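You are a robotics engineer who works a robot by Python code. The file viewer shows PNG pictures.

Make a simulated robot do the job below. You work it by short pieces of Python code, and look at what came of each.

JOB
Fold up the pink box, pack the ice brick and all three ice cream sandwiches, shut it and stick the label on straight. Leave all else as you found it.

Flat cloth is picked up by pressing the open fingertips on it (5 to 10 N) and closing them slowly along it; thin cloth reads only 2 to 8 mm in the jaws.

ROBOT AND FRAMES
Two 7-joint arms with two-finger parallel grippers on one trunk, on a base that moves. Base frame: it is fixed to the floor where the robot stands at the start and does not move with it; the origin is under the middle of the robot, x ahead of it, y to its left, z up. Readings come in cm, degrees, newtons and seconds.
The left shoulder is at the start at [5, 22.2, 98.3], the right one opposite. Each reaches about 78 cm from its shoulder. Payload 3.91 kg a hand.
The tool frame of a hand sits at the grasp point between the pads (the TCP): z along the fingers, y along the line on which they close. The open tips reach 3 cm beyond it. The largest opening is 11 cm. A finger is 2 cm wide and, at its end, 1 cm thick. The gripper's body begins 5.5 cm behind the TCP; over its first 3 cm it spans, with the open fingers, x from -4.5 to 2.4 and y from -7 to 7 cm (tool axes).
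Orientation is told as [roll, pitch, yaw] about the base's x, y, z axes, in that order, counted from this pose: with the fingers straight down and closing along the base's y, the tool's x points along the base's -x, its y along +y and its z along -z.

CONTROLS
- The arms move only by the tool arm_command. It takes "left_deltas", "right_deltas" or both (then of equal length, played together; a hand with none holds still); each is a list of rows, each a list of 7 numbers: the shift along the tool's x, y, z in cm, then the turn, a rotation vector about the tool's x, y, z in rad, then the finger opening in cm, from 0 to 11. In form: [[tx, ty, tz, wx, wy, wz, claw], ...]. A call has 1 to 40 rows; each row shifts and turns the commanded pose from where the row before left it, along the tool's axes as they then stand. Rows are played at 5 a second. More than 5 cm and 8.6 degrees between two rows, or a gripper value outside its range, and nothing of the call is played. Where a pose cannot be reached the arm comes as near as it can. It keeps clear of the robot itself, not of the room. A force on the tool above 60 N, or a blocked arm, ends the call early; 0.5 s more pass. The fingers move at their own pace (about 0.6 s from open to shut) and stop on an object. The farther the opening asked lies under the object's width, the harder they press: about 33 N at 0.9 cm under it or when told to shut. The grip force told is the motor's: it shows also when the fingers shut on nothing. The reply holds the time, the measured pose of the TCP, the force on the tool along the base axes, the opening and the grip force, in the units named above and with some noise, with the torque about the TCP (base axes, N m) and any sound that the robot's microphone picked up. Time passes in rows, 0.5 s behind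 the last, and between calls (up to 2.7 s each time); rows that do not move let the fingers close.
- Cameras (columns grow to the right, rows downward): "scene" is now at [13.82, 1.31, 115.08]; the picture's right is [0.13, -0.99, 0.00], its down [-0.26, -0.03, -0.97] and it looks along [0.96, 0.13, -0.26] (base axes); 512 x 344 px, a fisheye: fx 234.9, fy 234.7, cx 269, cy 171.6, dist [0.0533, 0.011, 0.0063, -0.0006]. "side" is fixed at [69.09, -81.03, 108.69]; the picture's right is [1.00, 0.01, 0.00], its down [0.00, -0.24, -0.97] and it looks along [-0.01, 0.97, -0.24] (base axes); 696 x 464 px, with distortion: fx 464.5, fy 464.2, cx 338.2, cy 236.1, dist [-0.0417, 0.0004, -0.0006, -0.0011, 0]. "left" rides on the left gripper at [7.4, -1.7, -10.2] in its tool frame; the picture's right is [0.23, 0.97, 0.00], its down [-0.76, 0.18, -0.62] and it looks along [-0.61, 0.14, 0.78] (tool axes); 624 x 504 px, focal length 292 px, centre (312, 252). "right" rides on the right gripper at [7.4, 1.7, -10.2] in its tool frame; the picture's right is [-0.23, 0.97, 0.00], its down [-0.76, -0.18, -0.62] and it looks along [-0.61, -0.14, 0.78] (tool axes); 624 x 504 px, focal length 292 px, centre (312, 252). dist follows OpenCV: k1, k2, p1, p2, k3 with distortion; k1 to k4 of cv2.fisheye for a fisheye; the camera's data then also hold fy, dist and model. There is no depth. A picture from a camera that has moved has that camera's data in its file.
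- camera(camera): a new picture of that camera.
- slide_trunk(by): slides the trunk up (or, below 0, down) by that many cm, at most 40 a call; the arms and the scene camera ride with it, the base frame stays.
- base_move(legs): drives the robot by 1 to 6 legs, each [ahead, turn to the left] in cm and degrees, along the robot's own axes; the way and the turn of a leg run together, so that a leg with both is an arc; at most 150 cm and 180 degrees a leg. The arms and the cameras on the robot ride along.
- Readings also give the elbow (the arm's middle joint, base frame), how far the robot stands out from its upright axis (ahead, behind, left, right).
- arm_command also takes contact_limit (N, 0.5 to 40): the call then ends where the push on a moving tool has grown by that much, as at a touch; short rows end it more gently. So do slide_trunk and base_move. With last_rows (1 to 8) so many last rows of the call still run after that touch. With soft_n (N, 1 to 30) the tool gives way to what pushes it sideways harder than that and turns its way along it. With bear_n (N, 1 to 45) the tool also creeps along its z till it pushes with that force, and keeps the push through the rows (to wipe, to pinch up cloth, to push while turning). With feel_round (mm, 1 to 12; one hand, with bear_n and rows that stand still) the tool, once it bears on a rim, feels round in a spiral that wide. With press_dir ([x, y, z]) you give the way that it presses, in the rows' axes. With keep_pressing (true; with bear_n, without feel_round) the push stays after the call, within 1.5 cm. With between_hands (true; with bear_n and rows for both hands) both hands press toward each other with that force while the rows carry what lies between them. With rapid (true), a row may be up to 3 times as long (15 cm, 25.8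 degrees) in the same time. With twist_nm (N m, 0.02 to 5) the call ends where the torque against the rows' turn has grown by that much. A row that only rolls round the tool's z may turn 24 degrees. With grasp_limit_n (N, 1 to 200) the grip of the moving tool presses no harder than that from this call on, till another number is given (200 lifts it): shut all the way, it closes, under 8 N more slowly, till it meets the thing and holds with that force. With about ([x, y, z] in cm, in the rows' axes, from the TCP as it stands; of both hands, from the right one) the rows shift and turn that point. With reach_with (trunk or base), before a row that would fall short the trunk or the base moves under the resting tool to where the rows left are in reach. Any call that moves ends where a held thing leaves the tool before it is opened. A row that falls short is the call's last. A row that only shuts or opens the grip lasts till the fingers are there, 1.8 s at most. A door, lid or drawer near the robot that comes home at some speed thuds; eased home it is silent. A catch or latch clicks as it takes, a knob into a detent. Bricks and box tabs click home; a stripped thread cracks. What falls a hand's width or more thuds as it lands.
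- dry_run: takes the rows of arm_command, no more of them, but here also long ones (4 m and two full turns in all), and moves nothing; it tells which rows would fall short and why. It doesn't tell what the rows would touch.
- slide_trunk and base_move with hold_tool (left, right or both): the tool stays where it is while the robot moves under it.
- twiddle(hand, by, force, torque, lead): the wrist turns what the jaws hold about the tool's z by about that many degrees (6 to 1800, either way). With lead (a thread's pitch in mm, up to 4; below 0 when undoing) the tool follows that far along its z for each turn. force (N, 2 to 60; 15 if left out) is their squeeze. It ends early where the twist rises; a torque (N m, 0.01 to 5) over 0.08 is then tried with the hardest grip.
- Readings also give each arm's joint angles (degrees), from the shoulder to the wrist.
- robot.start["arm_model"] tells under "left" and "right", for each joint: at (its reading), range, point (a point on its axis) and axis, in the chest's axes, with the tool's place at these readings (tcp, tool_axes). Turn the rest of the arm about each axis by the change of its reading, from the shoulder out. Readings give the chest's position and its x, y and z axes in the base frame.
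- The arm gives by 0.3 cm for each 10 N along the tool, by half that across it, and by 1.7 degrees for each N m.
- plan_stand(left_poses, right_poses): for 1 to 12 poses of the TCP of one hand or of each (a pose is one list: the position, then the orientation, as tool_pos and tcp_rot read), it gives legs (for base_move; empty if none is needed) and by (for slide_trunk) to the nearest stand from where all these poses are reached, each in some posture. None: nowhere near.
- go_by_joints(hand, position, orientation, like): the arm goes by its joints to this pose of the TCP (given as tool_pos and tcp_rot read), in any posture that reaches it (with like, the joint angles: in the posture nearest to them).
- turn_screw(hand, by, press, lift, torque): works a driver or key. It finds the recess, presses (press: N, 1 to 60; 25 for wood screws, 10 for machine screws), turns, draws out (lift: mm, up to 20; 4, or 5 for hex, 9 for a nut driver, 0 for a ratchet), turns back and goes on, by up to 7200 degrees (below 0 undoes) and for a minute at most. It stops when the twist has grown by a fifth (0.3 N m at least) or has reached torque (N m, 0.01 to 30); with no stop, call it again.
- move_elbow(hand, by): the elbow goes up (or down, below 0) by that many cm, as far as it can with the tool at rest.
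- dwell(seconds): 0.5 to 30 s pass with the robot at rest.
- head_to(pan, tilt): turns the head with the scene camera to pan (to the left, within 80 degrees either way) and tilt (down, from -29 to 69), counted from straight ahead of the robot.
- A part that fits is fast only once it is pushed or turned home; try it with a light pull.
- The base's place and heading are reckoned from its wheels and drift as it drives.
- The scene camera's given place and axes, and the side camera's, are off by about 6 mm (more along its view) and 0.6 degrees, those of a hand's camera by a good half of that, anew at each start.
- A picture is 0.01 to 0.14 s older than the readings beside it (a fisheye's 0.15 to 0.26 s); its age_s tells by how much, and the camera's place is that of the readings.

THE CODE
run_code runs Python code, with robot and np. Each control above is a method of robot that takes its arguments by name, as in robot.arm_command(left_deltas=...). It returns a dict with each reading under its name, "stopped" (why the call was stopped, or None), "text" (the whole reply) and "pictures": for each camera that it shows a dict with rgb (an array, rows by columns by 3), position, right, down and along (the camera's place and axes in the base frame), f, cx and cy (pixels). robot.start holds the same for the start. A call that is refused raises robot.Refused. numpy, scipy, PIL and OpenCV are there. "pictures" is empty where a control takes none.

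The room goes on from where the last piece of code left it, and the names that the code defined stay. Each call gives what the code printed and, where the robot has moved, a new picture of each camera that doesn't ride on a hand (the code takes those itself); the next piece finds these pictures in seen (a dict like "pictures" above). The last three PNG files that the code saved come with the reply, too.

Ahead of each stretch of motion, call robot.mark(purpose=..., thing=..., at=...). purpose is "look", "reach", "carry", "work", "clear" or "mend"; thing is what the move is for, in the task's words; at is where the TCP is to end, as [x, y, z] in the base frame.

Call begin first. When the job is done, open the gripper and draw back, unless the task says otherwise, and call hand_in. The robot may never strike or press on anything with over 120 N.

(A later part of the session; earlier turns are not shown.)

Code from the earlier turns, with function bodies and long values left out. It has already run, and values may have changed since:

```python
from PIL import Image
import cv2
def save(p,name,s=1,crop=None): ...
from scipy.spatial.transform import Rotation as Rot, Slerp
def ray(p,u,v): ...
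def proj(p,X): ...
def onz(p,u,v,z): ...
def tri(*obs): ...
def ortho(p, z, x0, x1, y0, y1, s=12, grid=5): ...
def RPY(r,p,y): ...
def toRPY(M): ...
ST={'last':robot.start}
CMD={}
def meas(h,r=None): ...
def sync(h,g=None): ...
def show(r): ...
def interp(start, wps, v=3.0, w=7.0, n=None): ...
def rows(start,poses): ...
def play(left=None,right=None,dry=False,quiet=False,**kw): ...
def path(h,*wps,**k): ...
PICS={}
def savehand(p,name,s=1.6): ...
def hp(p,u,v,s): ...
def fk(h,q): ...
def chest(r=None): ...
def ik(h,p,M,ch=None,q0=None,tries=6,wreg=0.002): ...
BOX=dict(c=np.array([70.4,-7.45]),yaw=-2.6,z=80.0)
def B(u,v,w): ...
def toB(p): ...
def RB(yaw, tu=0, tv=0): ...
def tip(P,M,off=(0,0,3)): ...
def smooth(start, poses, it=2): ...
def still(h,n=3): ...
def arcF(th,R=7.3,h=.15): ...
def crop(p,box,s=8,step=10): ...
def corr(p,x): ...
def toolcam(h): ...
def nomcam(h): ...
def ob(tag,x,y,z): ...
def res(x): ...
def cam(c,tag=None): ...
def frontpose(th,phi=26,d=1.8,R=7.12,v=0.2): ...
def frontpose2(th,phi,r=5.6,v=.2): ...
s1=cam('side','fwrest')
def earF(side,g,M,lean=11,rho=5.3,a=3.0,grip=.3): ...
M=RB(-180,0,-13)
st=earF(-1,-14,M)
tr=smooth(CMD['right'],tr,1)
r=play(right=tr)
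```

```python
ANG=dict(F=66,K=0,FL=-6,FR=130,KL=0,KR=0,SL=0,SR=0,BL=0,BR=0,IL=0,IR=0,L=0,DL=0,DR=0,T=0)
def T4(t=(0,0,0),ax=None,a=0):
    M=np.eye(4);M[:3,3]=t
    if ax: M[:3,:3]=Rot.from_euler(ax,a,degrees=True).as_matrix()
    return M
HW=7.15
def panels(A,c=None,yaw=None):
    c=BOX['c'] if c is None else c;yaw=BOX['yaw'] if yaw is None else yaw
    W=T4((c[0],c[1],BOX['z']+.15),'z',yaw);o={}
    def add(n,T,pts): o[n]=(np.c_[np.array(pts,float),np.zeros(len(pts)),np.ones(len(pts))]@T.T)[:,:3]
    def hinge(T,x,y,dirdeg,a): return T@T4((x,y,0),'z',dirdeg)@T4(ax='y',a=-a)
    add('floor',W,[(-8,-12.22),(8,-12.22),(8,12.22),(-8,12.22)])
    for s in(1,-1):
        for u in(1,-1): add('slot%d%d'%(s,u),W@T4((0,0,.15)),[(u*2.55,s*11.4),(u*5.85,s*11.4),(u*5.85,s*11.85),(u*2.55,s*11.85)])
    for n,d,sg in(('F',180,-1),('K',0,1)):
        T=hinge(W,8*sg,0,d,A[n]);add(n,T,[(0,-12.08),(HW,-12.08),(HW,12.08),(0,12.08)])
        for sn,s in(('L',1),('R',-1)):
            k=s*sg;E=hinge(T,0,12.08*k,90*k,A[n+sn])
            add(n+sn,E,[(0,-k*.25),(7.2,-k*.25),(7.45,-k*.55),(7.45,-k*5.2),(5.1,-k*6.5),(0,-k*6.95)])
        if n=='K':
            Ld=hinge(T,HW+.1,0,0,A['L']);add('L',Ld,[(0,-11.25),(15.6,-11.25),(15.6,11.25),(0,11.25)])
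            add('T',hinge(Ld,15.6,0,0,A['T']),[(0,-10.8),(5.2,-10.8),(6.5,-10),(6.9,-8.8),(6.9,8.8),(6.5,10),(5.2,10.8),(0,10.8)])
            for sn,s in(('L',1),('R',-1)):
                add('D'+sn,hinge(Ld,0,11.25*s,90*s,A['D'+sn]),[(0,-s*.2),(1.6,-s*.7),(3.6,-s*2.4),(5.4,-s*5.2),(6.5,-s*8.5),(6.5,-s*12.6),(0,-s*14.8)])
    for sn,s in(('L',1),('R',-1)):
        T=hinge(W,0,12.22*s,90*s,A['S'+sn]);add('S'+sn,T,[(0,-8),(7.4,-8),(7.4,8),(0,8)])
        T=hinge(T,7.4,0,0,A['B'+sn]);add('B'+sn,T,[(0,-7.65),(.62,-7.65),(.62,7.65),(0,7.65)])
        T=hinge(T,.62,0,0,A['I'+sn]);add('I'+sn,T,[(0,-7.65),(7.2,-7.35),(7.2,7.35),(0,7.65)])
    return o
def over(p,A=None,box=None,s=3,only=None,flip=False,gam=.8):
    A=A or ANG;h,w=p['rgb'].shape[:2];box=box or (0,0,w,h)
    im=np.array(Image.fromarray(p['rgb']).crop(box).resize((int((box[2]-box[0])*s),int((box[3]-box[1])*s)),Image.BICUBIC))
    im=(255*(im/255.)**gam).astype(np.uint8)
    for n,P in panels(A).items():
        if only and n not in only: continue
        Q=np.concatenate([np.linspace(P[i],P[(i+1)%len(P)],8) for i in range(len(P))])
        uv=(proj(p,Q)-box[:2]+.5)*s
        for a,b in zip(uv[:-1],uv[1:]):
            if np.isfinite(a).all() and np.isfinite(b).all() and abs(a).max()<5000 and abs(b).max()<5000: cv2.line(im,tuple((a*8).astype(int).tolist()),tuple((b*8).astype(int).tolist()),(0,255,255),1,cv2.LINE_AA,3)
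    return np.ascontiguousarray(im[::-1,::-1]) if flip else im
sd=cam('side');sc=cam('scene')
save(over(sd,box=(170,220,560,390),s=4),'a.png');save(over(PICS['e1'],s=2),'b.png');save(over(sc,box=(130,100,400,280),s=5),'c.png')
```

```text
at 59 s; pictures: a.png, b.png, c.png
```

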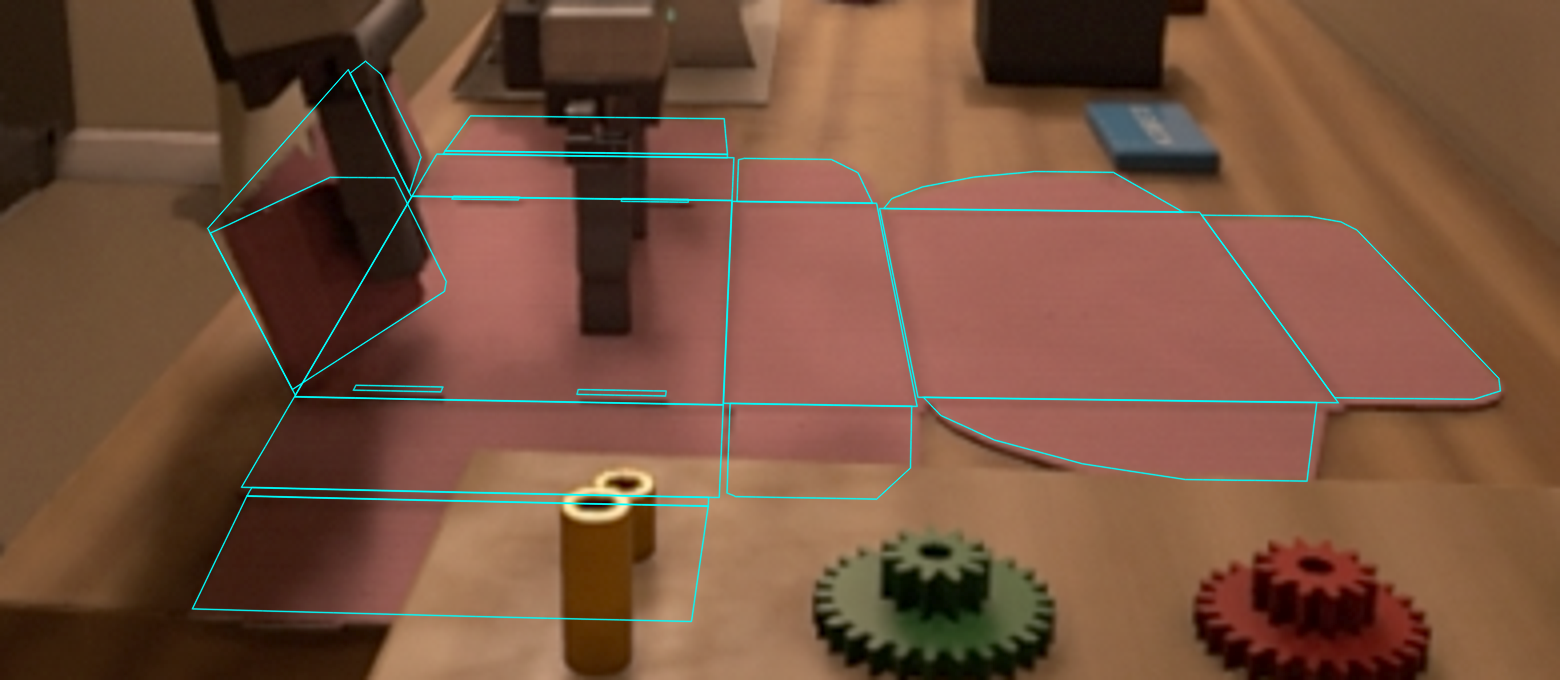

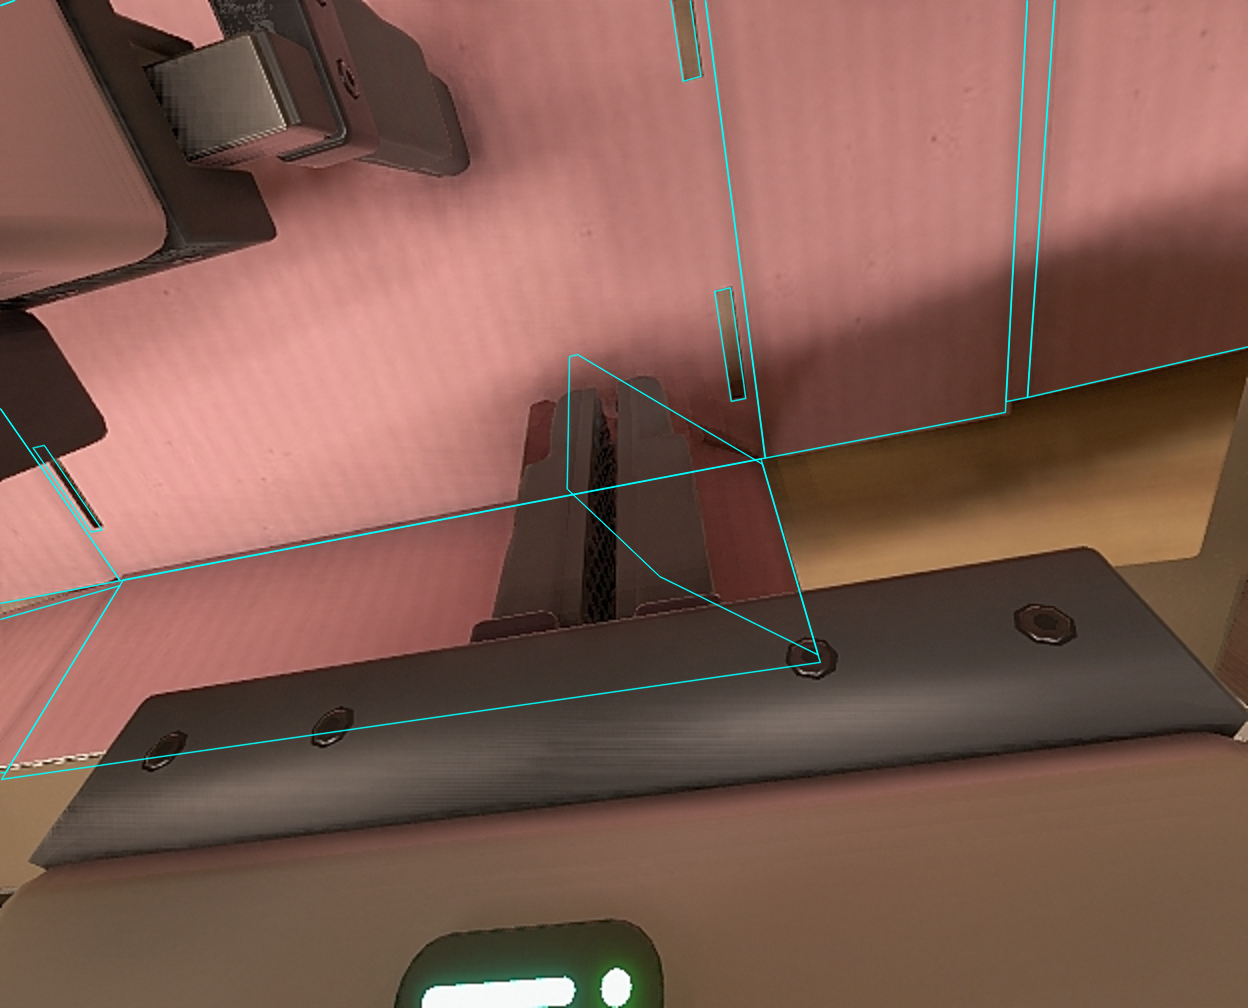

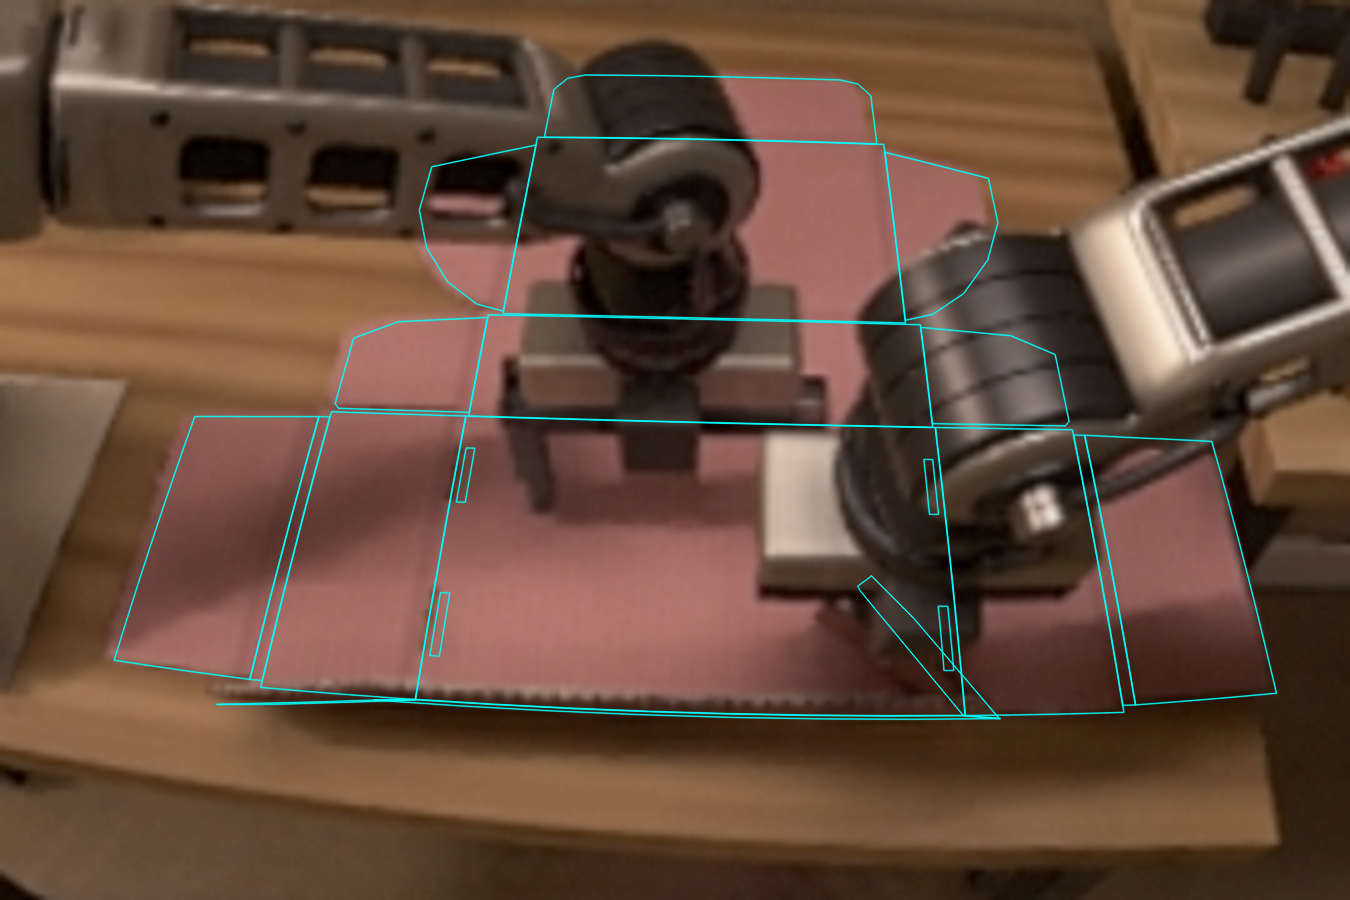

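```python
tr=[earF(-1,g,M,lean=l) for g,l in ((157,13),(163,16),(167,18),(167,18),(167,18))]
r=play(right=tr);p=cam('right');ANG.update(F=68,FR=160);save(over(p,s=1.5),'a.png')
tr=[earF(-1,g,M,lean=l) for g,l in ((150,15),(128,13),(106,12),(86,12),(70,12),(62,12),(62,12))]
r=play(right=tr);ANG.update(F=76,FR=85);save(over(cam('right'),s=1.5),'b.png');save(over(cam('side'),box=(170,220,400,390),s=5),'c.png')
```

```text
t=60.5 stop=None
 L pos [65.9, -4.19, 83.33] rot [0.0, 0.5, 178.2] F [3.1, -0.7, 15.8] w 10.98 gf 0.1
 R pos [55.63, -11.99, 86.84] rot [0.0, 13.4, 177.9] F [-0.3, 0.6, 0.1] w 0.36 gf 0.1
  >right joints allow a turn about the tool's z of: [100.0, -300.0]
  >stops so far: 1, the hardest at 72 N
t=62.0 stop=None
 L pos [65.9, -4.19, 83.33] rot [0.0, 0.5, 178.2] F [2.4, -0.1, 14.8] w 10.98 gf 0.1
 R pos [56.92, -20.74, 86.94] rot [0.0, 13.4, 177.9] F [0.4, 0.4, 0.7] w 0.39 gf 0.1
  >right joints allow a turn about the tool's z of: [90.0, -280.0]
  >stops so far: 1, the hardest at 72 N
at 62 s; pictures: scene, side, a.png, b.png, c.png
```

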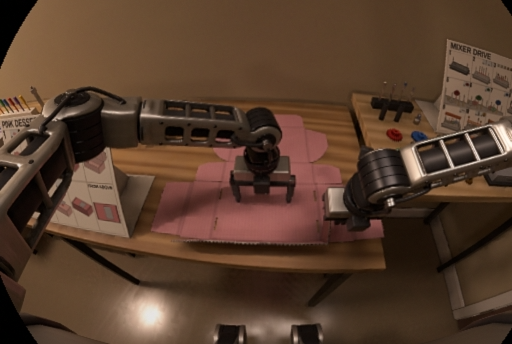

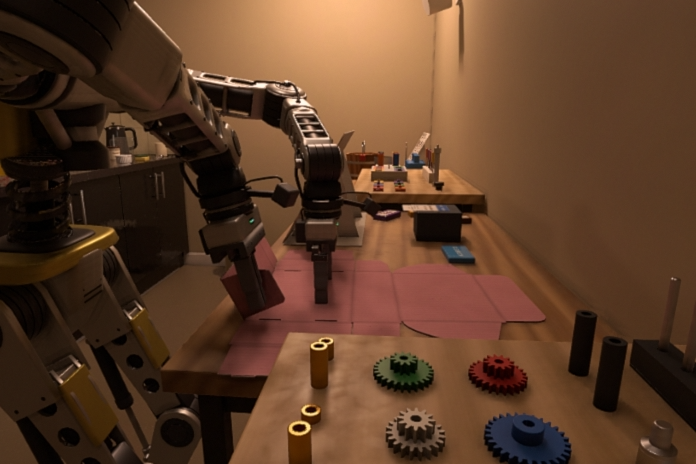

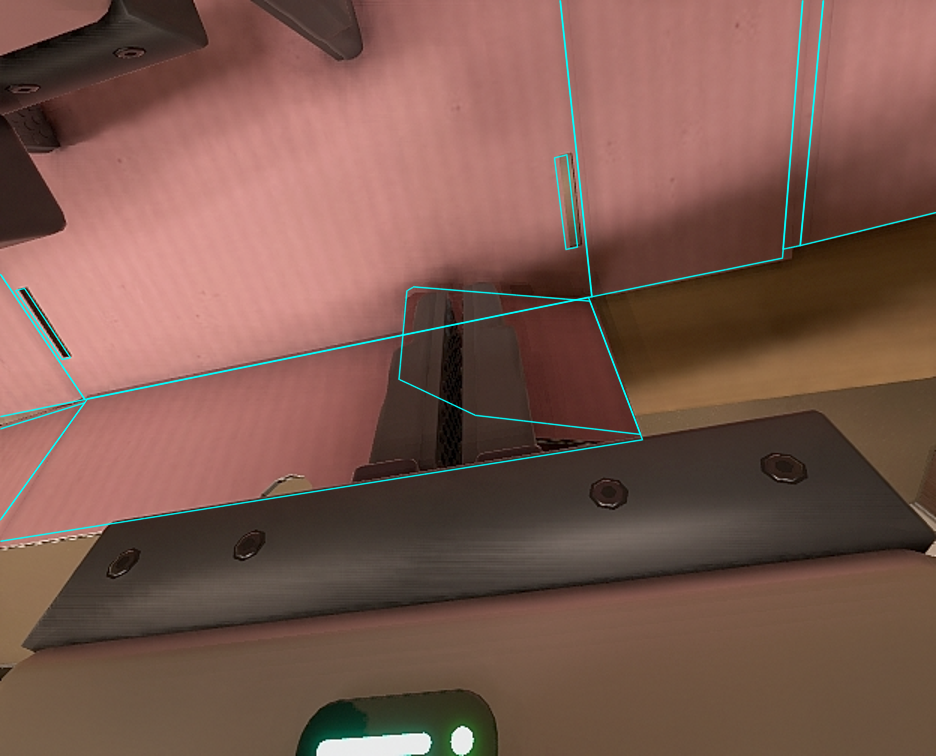

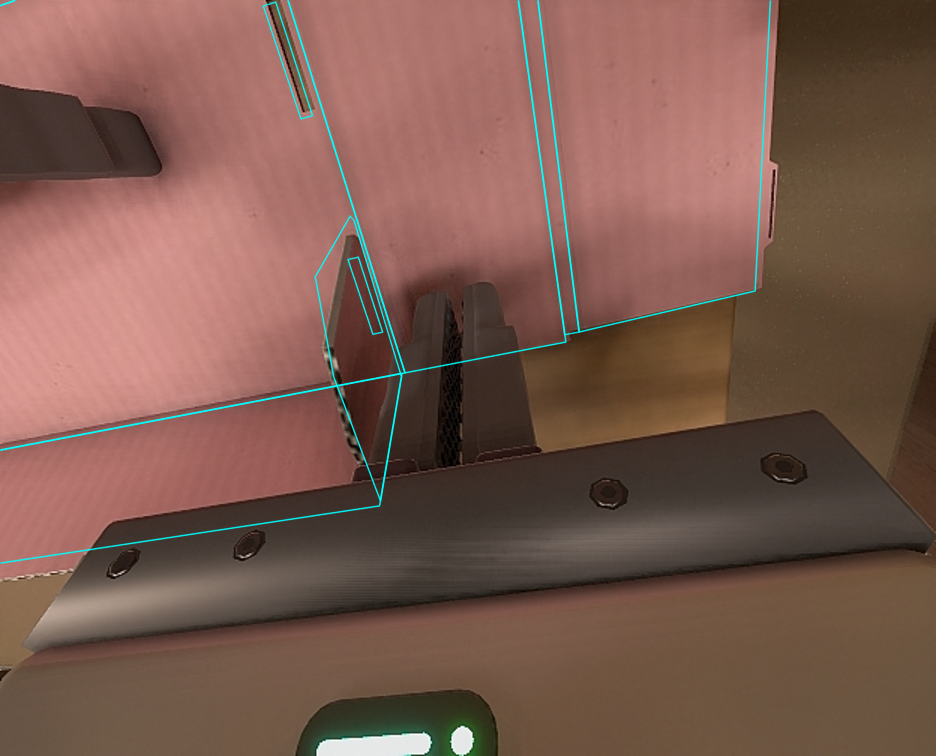

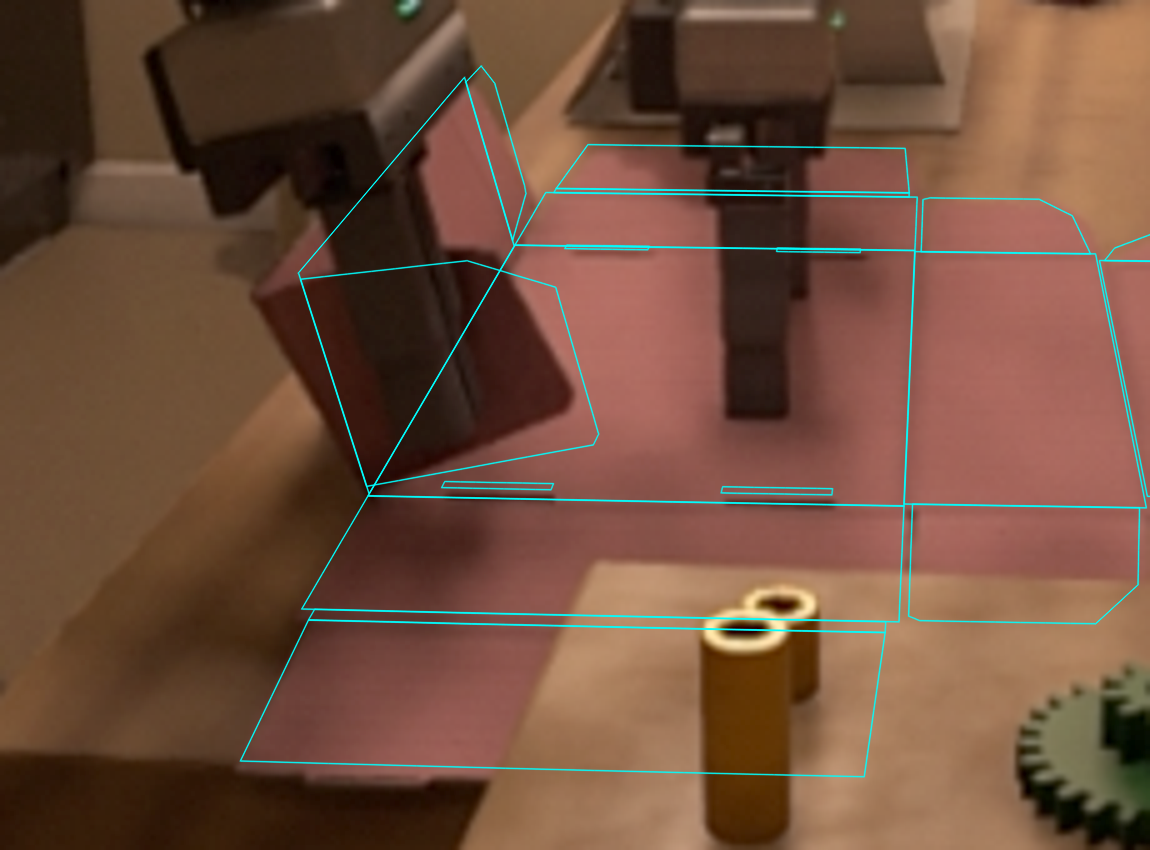

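```python
ANG.update(F=66,FR=80)
def RZ(): return Rot.from_euler('z',BOX['yaw'],degrees=True).as_matrix()
def padpose(s,yaw,u,v,w,lam,op,pitch=0,which='outer'):
    # pose that puts the lower edge of the outer (or inner) pad at (u,v,w); hand leans outward by lam
    M=RB(yaw,-s*lam,pitch);sg=np.sign((RZ().T@M[:,1])[1]*s)*(1 if which=='outer' else -1)
    return (tip(B(u,v,w),M,(0,sg*op/2,3)),M,op)
def padat(h,s,which='outer',r=None):
    r=r or ST['last'];p,M=meas(h,r);op=r[h+'_gripper_width'];sg=np.sign((RZ().T@M[:,1])[1]*s)*(1 if which=='outer' else -1)
    return toB(p+M@[0,sg*op/2,3])
def arcpt(s,vh,rho,b,off=.1,wh=.15):
    t=np.radians(b);return (s*(vh+rho*np.cos(t)+off*np.sin(t)),wh+rho*np.sin(t)-off*np.cos(t))
robot.mark(purpose='reach',thing='pink box: right back ear',at=list(padpose(-1,-180,11,-19.6,0,3,8)[0]))
r=play(left=still('left',3),bear_n=25,keep_pressing=True,quiet=True);print(r['left_force'])
tr=path('right',(tip(B(0,-17.5,3.6),RB(-180,1,-8)),RB(-180,1,-8),1.5,2),padpose(-1,-180,9,-20.2,2.2,3,7)+(4,),padpose(-1,-180,11,-20.1,.5,3,8)+(2,),padpose(-1,-180,11,-19.95,-.08,3,8)+(2,),padpose(-1,-180,11,-19.6,-.08,3,8)+(2,))
r=play(right=tr);print(padat('right',-1))
r=play(right=still('right',4),bear_n=7,press_dir=[0,-1,0]);sync('right');print(padat('right',-1))
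save(over(cam('right','e2'),s=2),'a.png')
```

```text
[0.3, 3.3, 25.6]
t=65.3 stop=None
 L pos [65.9, -4.2, 83.32] rot [0.0, 0.6, 178.2] F [0.5, 1.7, 25.5] w 10.98 gf 0.0
 R pos [73.52, -21.28, 83.33] rot [-3.0, 0.2, 177.8] F [-0.1, -0.3, 0.3] w 7.96 gf 0.1
  >right joints allow a turn about the tool's z of: [120.0, -220.0]
  >stops so far: 1, the hardest at 72 N
[ 11.13 -19.69   0.13]
t=66.3 stop=None
 L pos [65.9, -4.2, 83.32] rot [0.0, 0.5, 178.2] F [2.0, 3.2, 26.0] w 10.98 gf 0.0
 R pos [73.31, -21.16, 83.23] rot [-2.4, 0.3, 177.7] F [1.0, -5.4, 0.4] w 8.07 gf 3.3
  >right joints allow a turn about the tool's z of: [120.0, -220.0]
  >stops so far: 1, the hardest at 72 N
[ 10.92 -19.67   0.06]
at 66 s; pictures: scene, side, a.png
```

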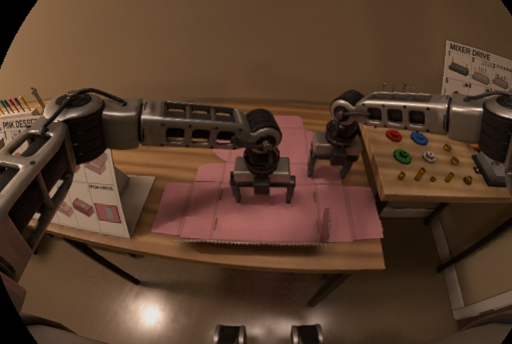

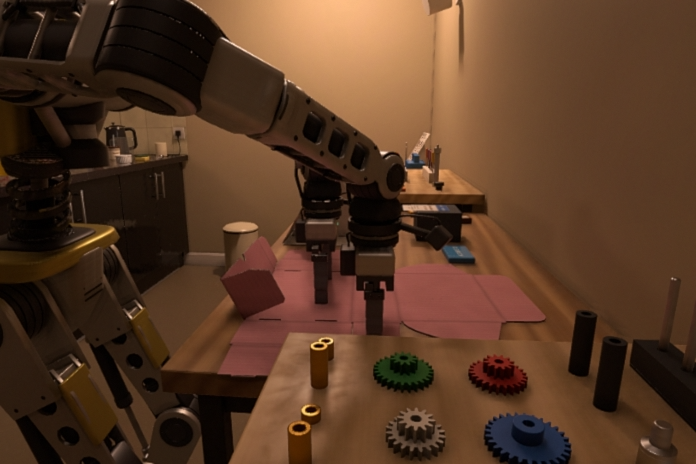

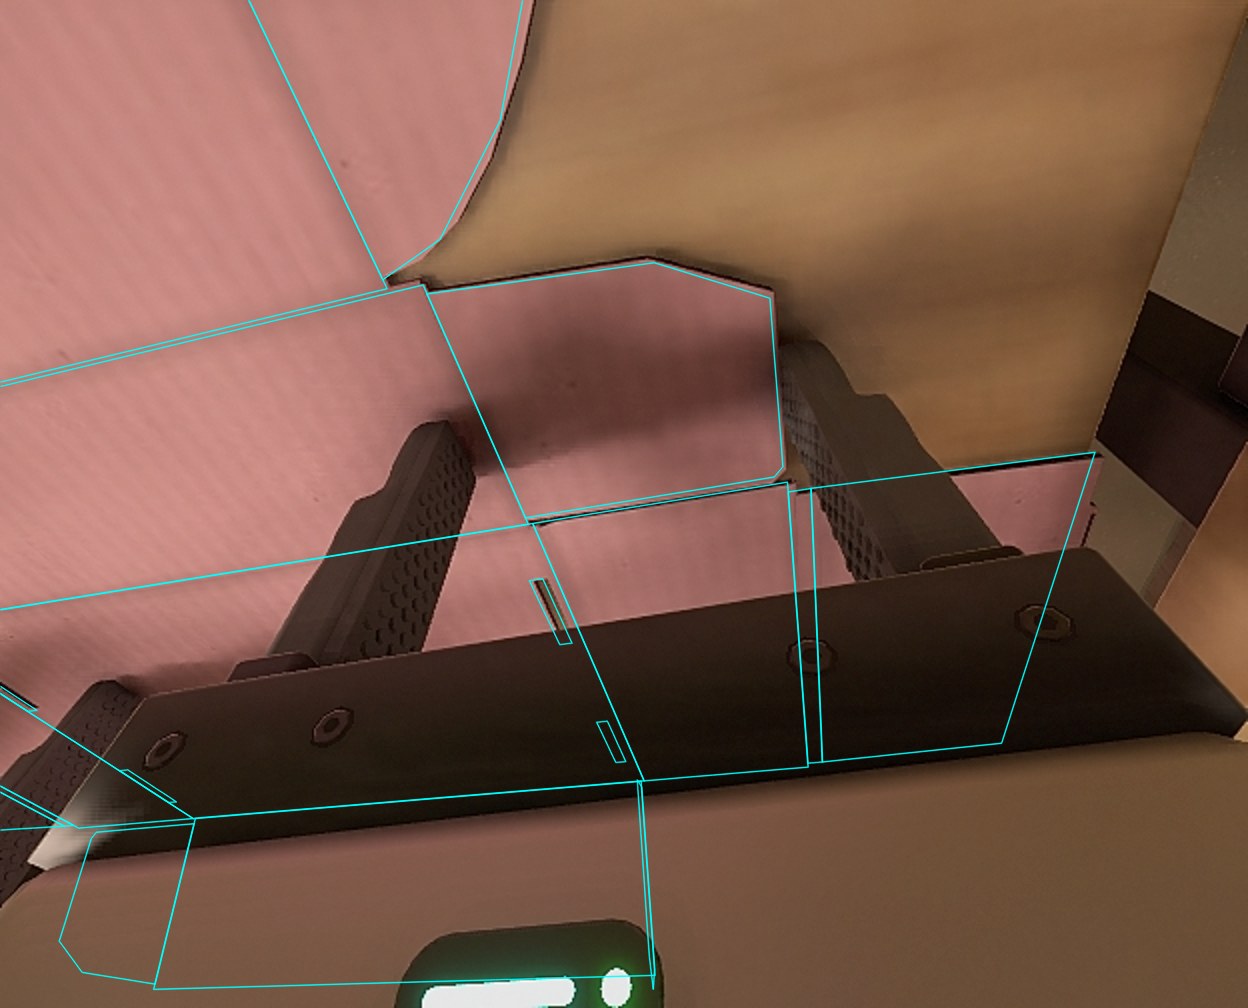

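```python
robot.mark(purpose='work',thing='pink box: fold the right back ear',at=list(padpose(-1,-180,11,-6.5,2,30,2.5)[0]))
CMD['right'][2]=8
def earK(s,yaw,b,Re,u=10.95,op=8,rho=None):
    e=np.interp(b,[0,5,30,60,95],[.03,.08,.14,.24,.3]);lam=np.interp(b,[0,10,65],[2.5,3,30])
    v,w=arcpt(s,12.08,Re-e if rho is None else rho,b,off=.1 if rho is None else .17)
    return padpose(s,yaw,u,v,w,lam,op)
r=play(right=[earK(-1,-180,b,7.59) for b in (1.5,4,8,14,21,28,35,42)]);print(padat('right',-1))
ANG.update(KR=42);save(over(cam('right'),s=1.5),'a.png')
```

```text
t=68.3 stop=None
 L pos [65.89, -4.19, 83.32] rot [0.0, 0.6, 178.2] F [2.1, 2.2, 25.1] w 10.98 gf 0.0
 R pos [73.49, -20.1, 89.39] rot [-18.3, -0.3, 177.9] F [-2.1, -7.0, 5.4] w 8.06 gf 2.4
  >right joints allow a turn about the tool's z of: [150.0, -210.0]
  >stops so far: 1, the hardest at 72 N
[ 11.03 -17.58   5.28]
at 68 s; pictures: scene, side, a.png
```

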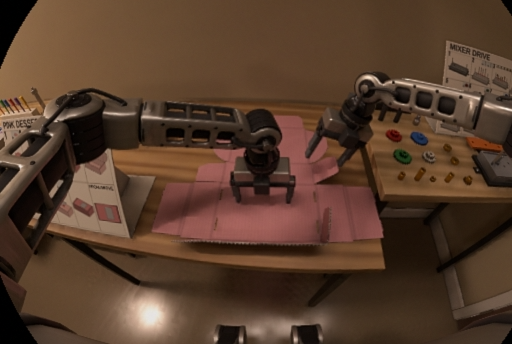

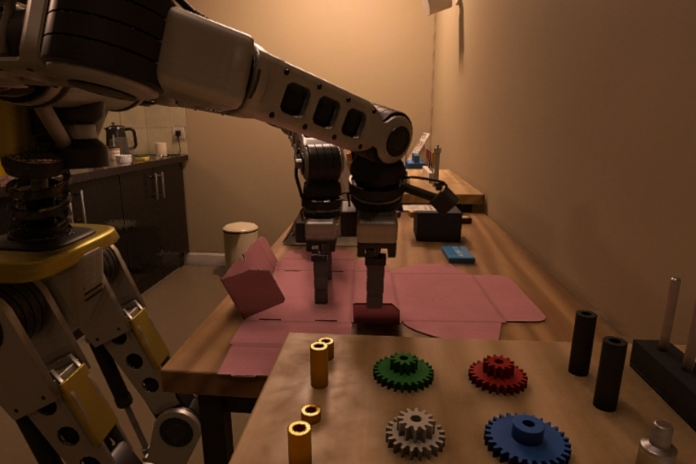

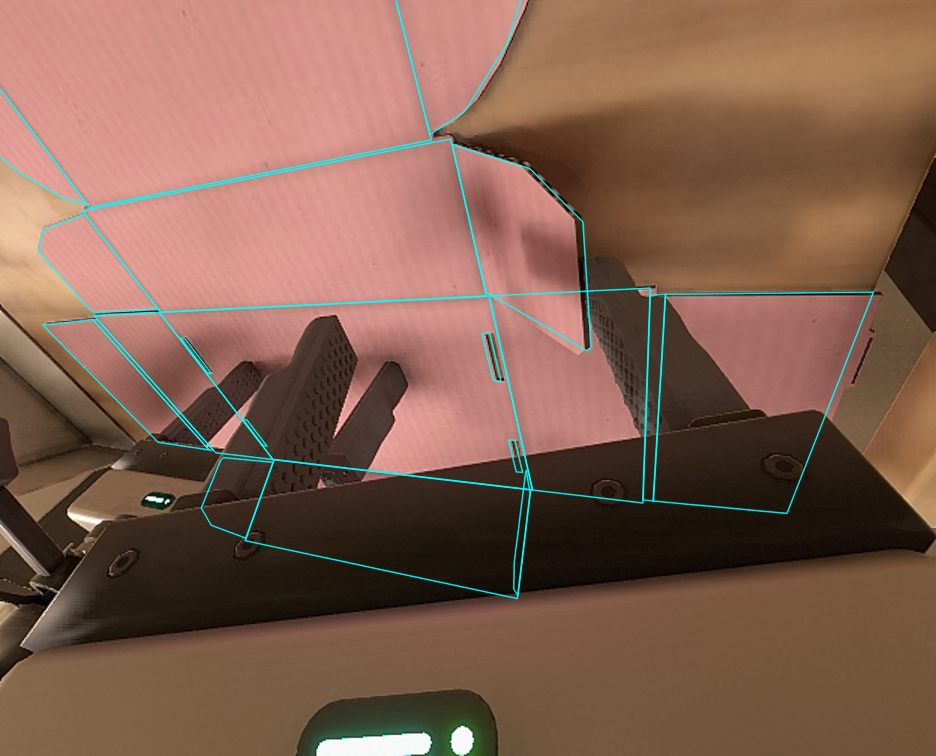

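```python
tr=[earK(-1,-180,b,7.59) for b in (50,59,68,77,86,95,103)]
tr+=[earK(-1,-180,b,7.59,op=o,rho=q) for b,o,q in ((111,7.5,6.9),(120,6.5,6.4),(130,5.5,6.0),(141,4.5,5.8),(152,3.5,5.8),(160,3,5.8),(164,3,5.8),(164,3,5.8),(164,3,5.8))]
r=play(right=tr);print(padat('right',-1))
ANG.update(KR=166);save(over(cam('right'),s=1.5),'a.png');save(over(cam('side'),box=(220,220,450,390),s=5),'b.png')
```

```text
t=71.6 stop=None
 L pos [65.9, -4.19, 83.32] rot [0.0, 0.6, 178.2] F [1.5, 2.1, 24.9] w 10.98 gf 0.0
 R pos [73.72, -11.68, 85.39] rot [-30.6, 0.1, 178.2] F [-0.2, 0.1, 0.6] w 2.98 gf 0.1
  >right joints allow a turn about the tool's z of: [170.0, -210.0]
  >stops so far: 1, the hardest at 72 N
[10.97 -6.03  2.05]
at 72 s; pictures: scene, side, a.png, b.png
```

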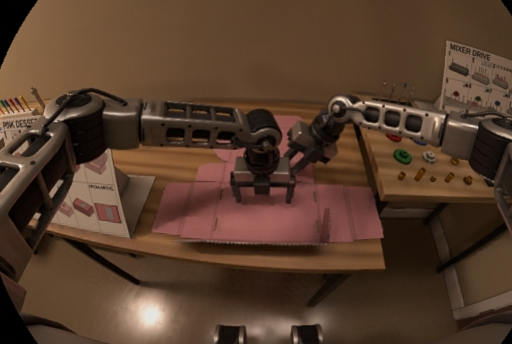

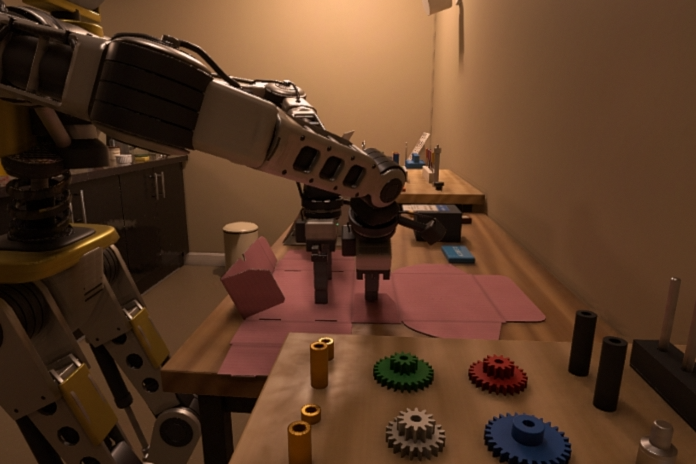

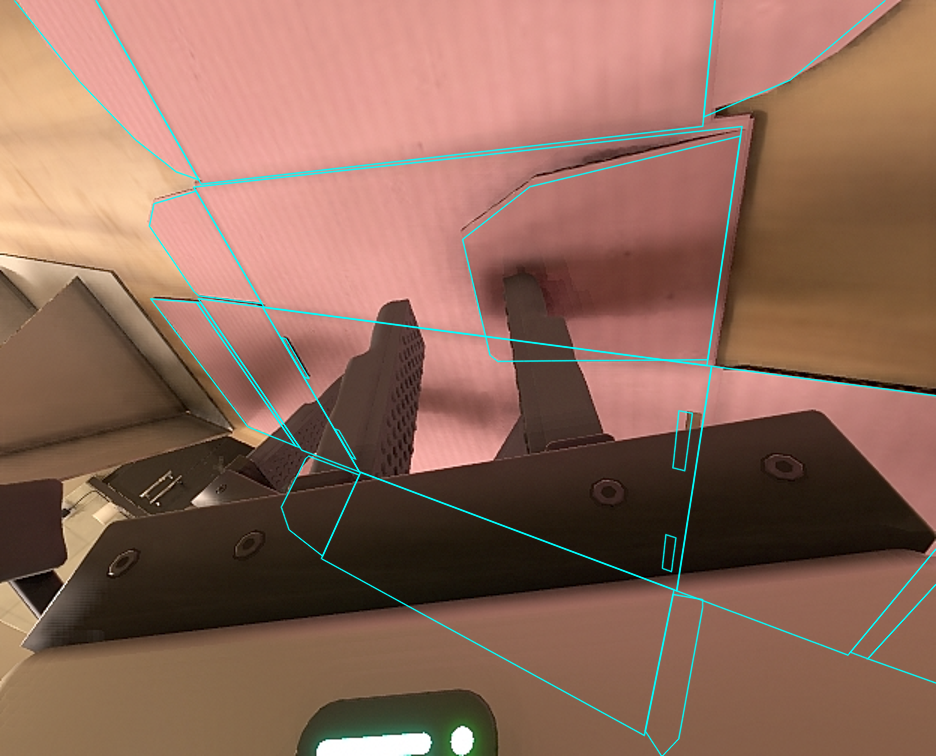

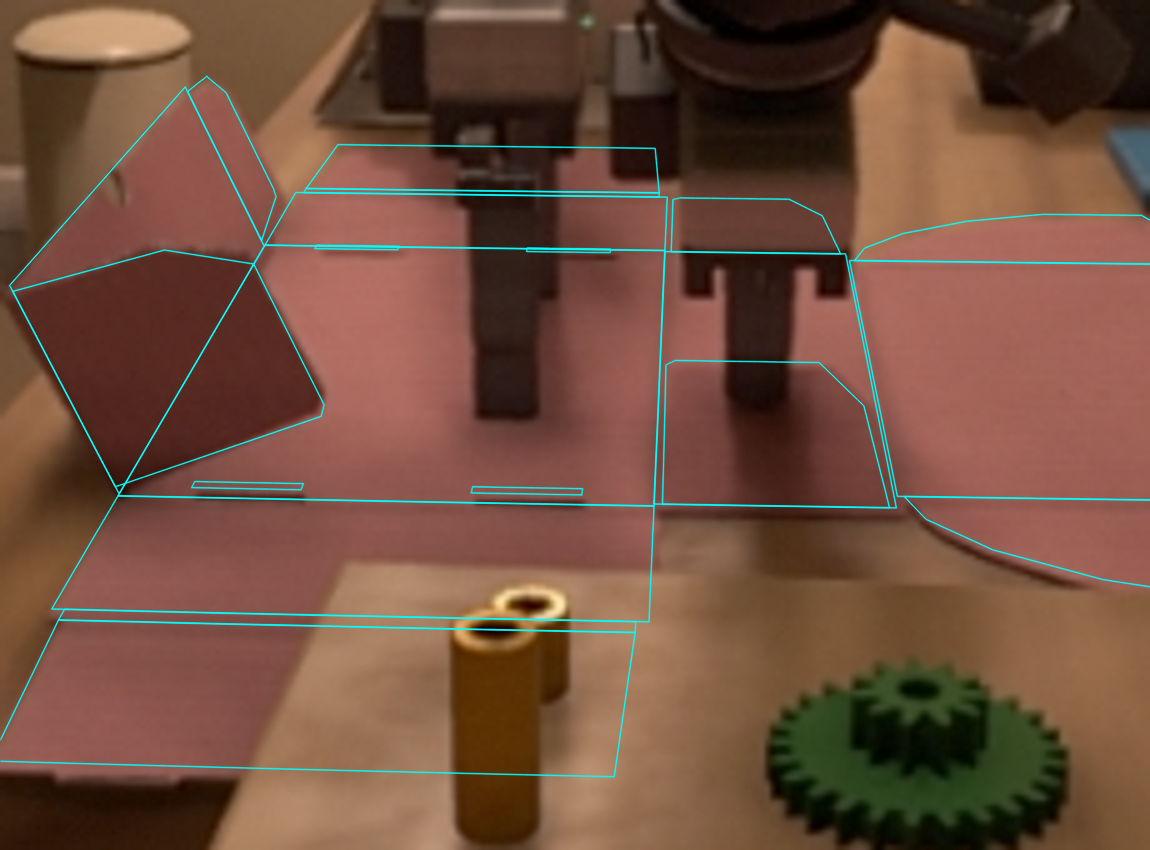

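```python
from scipy.spatial import cKDTree
def boxpts(x0,x1,y0,y1,z0,z1,d=.7):
    g=[np.linspace(a,b,max(2,int(np.ceil((b-a)/d))+1)) for a,b in((x0,x1),(y0,y1),(z0,z1))]
    P=np.stack(np.meshgrid(*g,indexing='ij'),-1).reshape(-1,3)
    m=np.zeros(len(P),bool)
    for i,(a,b) in enumerate(((x0,x1),(y0,y1),(z0,z1))): m|=np.isclose(P[:,i],a)|np.isclose(P[:,i],b)
    return P[m]
def handparts(h,op):
    s=-1 if h=='left' else 1;o=op/2
    f=np.concatenate([boxpts(-1,1,o,o+1,0,3,.5),boxpts(-1,1,o,o+1.6,-5.5,0,.5)]);f=np.concatenate([f,f*[1,-1,1]])
    a=np.linspace(0,2*np.pi,28,endpoint=False);wr=np.array([[4.6*np.cos(t),4.6*np.sin(t),z] for t in a for z in np.arange(-24,-11.4,1.)])
    return dict(fing=f,body=np.concatenate([boxpts(-2.4,2.4,-7,7,-11.5,-5.5),boxpts(-4.5,-2.4,-2,2,-10.5,-5.5)]),wrist=wr,cam=np.concatenate([boxpts(6.3,10.7,s*1.7-2,s*1.7+2,-13.8,-9),boxpts(4,7,-1,1,-16,-12)]))
def polypts(P,d=.5):
    n=np.cross(P[1]-P[0],P[2]-P[0]);n/=np.linalg.norm(n);e1=(P[1]-P[0])/np.linalg.norm(P[1]-P[0]);e2=np.cross(n,e1)
    Q=np.c_[(P-P[0])@e1,(P-P[0])@e2];from matplotlib.path import Path
    G=np.stack(np.meshgrid(np.arange(Q[:,0].min(),Q[:,0].max(),d),np.arange(Q[:,1].min(),Q[:,1].max(),d)),-1).reshape(-1,2)
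    G=G[Path(Q).contains_points(G)]
    E=np.concatenate([np.linspace(P[i],P[(i+1)%len(P)],int(np.linalg.norm(P[i]-P[(i+1)%len(P)])/d)+2) for i in range(len(P))])
    return np.concatenate([P[0]+np.outer(G[:,0],e1)+np.outer(G[:,1],e2),E])
try:
    import matplotlib
except Exception as e:
    def polypts(P,d=.5):
        n=np.cross(P[1]-P[0],P[2]-P[0]);n/=np.linalg.norm(n);e1=(P[1]-P[0])/np.linalg.norm(P[1]-P[0]);e2=np.cross(n,e1)
        Q=np.c_[(P-P[0])@e1,(P-P[0])@e2]
        G=np.stack(np.meshgrid(np.arange(Q[:,0].min(),Q[:,0].max(),d),np.arange(Q[:,1].min(),Q[:,1].max(),d)),-1).reshape(-1,2)
        ok=np.ones(len(G),bool)
        for i in range(len(Q)):
            a=Q[(i+1)%len(Q)]-Q[i];b=G-Q[i];ok&=(a[0]*b[:,1]-a[1]*b[:,0])>=-1e-6
        G=G[ok]
        E=np.concatenate([np.linspace(P[i],P[(i+1)%len(P)],int(np.linalg.norm(P[i]-P[(i+1)%len(P)])/d)+2) for i in range(len(P))])
        return np.concatenate([P[0]+np.outer(G[:,0],e1)+np.outer(G[:,1],e2),E])
ENV={'card':np.concatenate([polypts(np.array([[55,28.3,80],[71.2,27.6,106.6],[72.5,67.5,106.6],[57.3,69.3,80]]),.8),polypts(np.array([[55,28.3,80.2],[74.3,27,80.2],[76,68,80.2],[57.3,69.3,80.2]]),1),polypts(np.array([[57,35.5,80],[74,35,80],[69,35,102]]),1)]),
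 'neighbour':np.concatenate([boxpts(63.3,108,-60,-33.5,82,85.6,1),boxpts(65,82,-60,-35.5,85.6,89.5,1.5),boxpts(82,100,-60,-37.5,85.6,94,1.5)]),
 'printer':boxpts(87.5,101,31,43.5,80,87.6,1)}
ET={k:cKDTree(v) for k,v in ENV.items()}
def check(left=None,right=None,A=None,lim=1.5,fing=True,skip=()):
    T={'left':left or [tuple(CMD['left'])],'right':right or [tuple(CMD['right'])]};n=max(len(t) for t in T.values());worst={}
    trees=None
    for i in range(n):
        if trees is None or callable(A):
            Ai=A(i) if callable(A) else (A or ANG)
            trees={k:cKDTree(polypts(P)) for k,P in panels(Ai).items() if not k.startswith('slot') and P[:,2].max()>BOX['z']+.8 and k not in skip};trees.update(ET)
        W={}
        for h,t in T.items():
            p,M,g=t[min(i,len(t)-1)];W[h]={k:v@M.T+p for k,v in handparts(h,g).items()}
            for k,P in W[h].items():
                if k!='fing':
                    d=P[:,2].min()-BOX['z'];key=(h,k,'table')
                    if d<worst.get(key,(lim,))[0]: worst[key]=(round(d,1),i)
                for nm,tr_ in trees.items():
                    if k=='fing' and not fing and nm not in ET: continue
                    d=tr_.query(P,distance_upper_bound=lim+.1)[0].min();key=(h,k,nm)
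                    if d<worst.get(key,(lim,))[0]: worst[key]=(round(d,1),i)
        tl_=cKDTree(np.concatenate(list(W['left'].values())))
        for k,P in W['right'].items():
            d=tl_.query(P,distance_upper_bound=5)[0].min();key=('right',k,'LEFT')
            if d<worst.get(key,(3,))[0]: worst[key]=(round(d,1),i)
    print('near:',{'%s %s-%s'%k:(float(v[0]),v[1]) for k,v in worst.items()})
ANG.update(KR=85)
tr=[earK(-1,-180,b,7.59,op=3,rho=5.8) for b in (170,170,155,135,115,98)]
tr+=interp(tr[-1],[(tip(B(9.5,-11.5,9.5),RB(-165,22)),RB(-165,22),4,3),(tip(B(1.5,-7.5,10),RB(-105,3)),RB(-105,3),8,9),(tip(B(0,-6.6,4),RB(-90)),RB(-90),9,3),(tip(B(0,-6.5,.8),RB(-90)),None,9,2)])
ML=RB(0,0,-20);st=earF(1,-16,ML,lean=22)
tl=path('left',(tip(B(2.3,2,4),RB(172)),RB(172),9,3),(tip(B(-1.5,7,9.5),RB(130,0,-3)),RB(130,0,-3),4,5),(tip(B(-12.5,16.5,10),RB(32,0,-14)),RB(32,0,-14),.3,12),(st[0],ML,.3,4))
tl=smooth(CMD['left'],tl,1)
check(tl,tr);play(left=tl,right=tr,dry=True)
```

```text
near: {'right fing-KR': (0.1, 6), 'right body-KR': (0.3, 0), 'right body-LEFT': (2.6, 0), 'left fing-FL': (0.3, 21)}
left hand would fall short: row 19, 20 (row 19: joint 4 at its end (1 is at the shoulder); short by 0.5 cm and 3.0 degrees; another posture of the arm reaches the last pose; with reach_with the robot looks for a place from which the rows are in reach)
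at 72 s; pictures: scene, side
```

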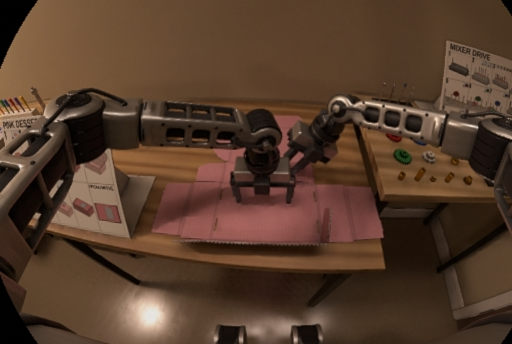

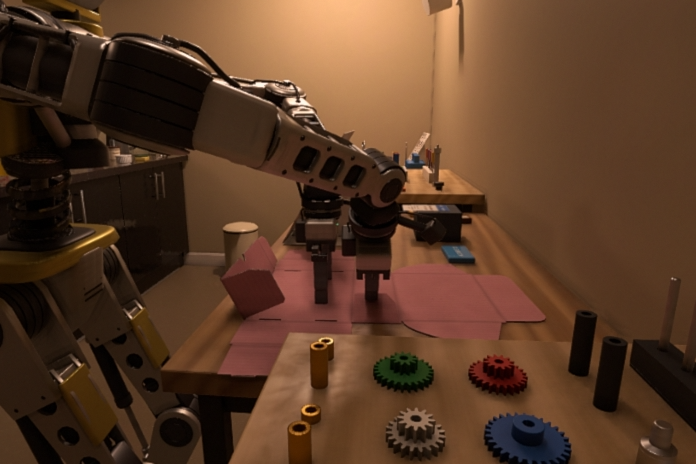

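```python
sync('left')
ML=RB(0,0,-12);st=earF(1,-32,ML,lean=22)
tl=path('left',(tip(B(2.3,2,4),RB(172)),RB(172),9,3),(tip(B(-1.5,7,9.5),RB(130)),RB(130),4,5),(tip(B(-13,15.5,9.3),RB(32,0,-3)),RB(32,0,-3),.3,12),(st[0],ML,.3,4))
tl=smooth(CMD['left'],tl,1)
check(tl,tr);d=play(left=tl,right=tr,dry=True)
if 'every row' in d['text']:
    robot.mark(purpose='reach',thing='pink box: left front ear, the other hand to the floor',at=list(st[0]))
    r=play(left=tl,right=tr);print(CMD['left'][0],CMD['right'][0]);sync('left');sync('right')
    save(over(cam('scene'),box=(130,100,400,280),s=5),'a.png');save(over(cam('side'),box=(200,220,450,390),s=5),'b.png');save(over(cam('left'),s=1.5,flip=True),'c.png')
```

```text
near: {'right fing-KR': (0.1, 6), 'right body-KR': (0.3, 0), 'right body-LEFT': (2.5, 0), 'left fing-FL': (0.8, 21)}
every row is in reach
t=77.6 stop=None
 L pos [49.81, 11.35, 83.31] rot [-0.2, -11.4, -1.7] F [0.0, 0.2, -0.5] w 0.24 gf 0.1
 R pos [62.77, -11.06, 83.87] rot [-0.1, 0.6, -92.3] F [0.1, 0.7, -0.2] w 9.02 gf 0.2
  >left joints allow a turn about the tool's z of: [110.0, -310.0]
  >right joints allow a turn about the tool's z of: [180.0, -160.0]
  >stops so far: 1, the hardest at 72 N
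[49.98 11.24 84.3 ] [ 62.76 -11.5   83.8 ]
at 78 s; pictures: scene, side, a.png, b.png, c.png
```

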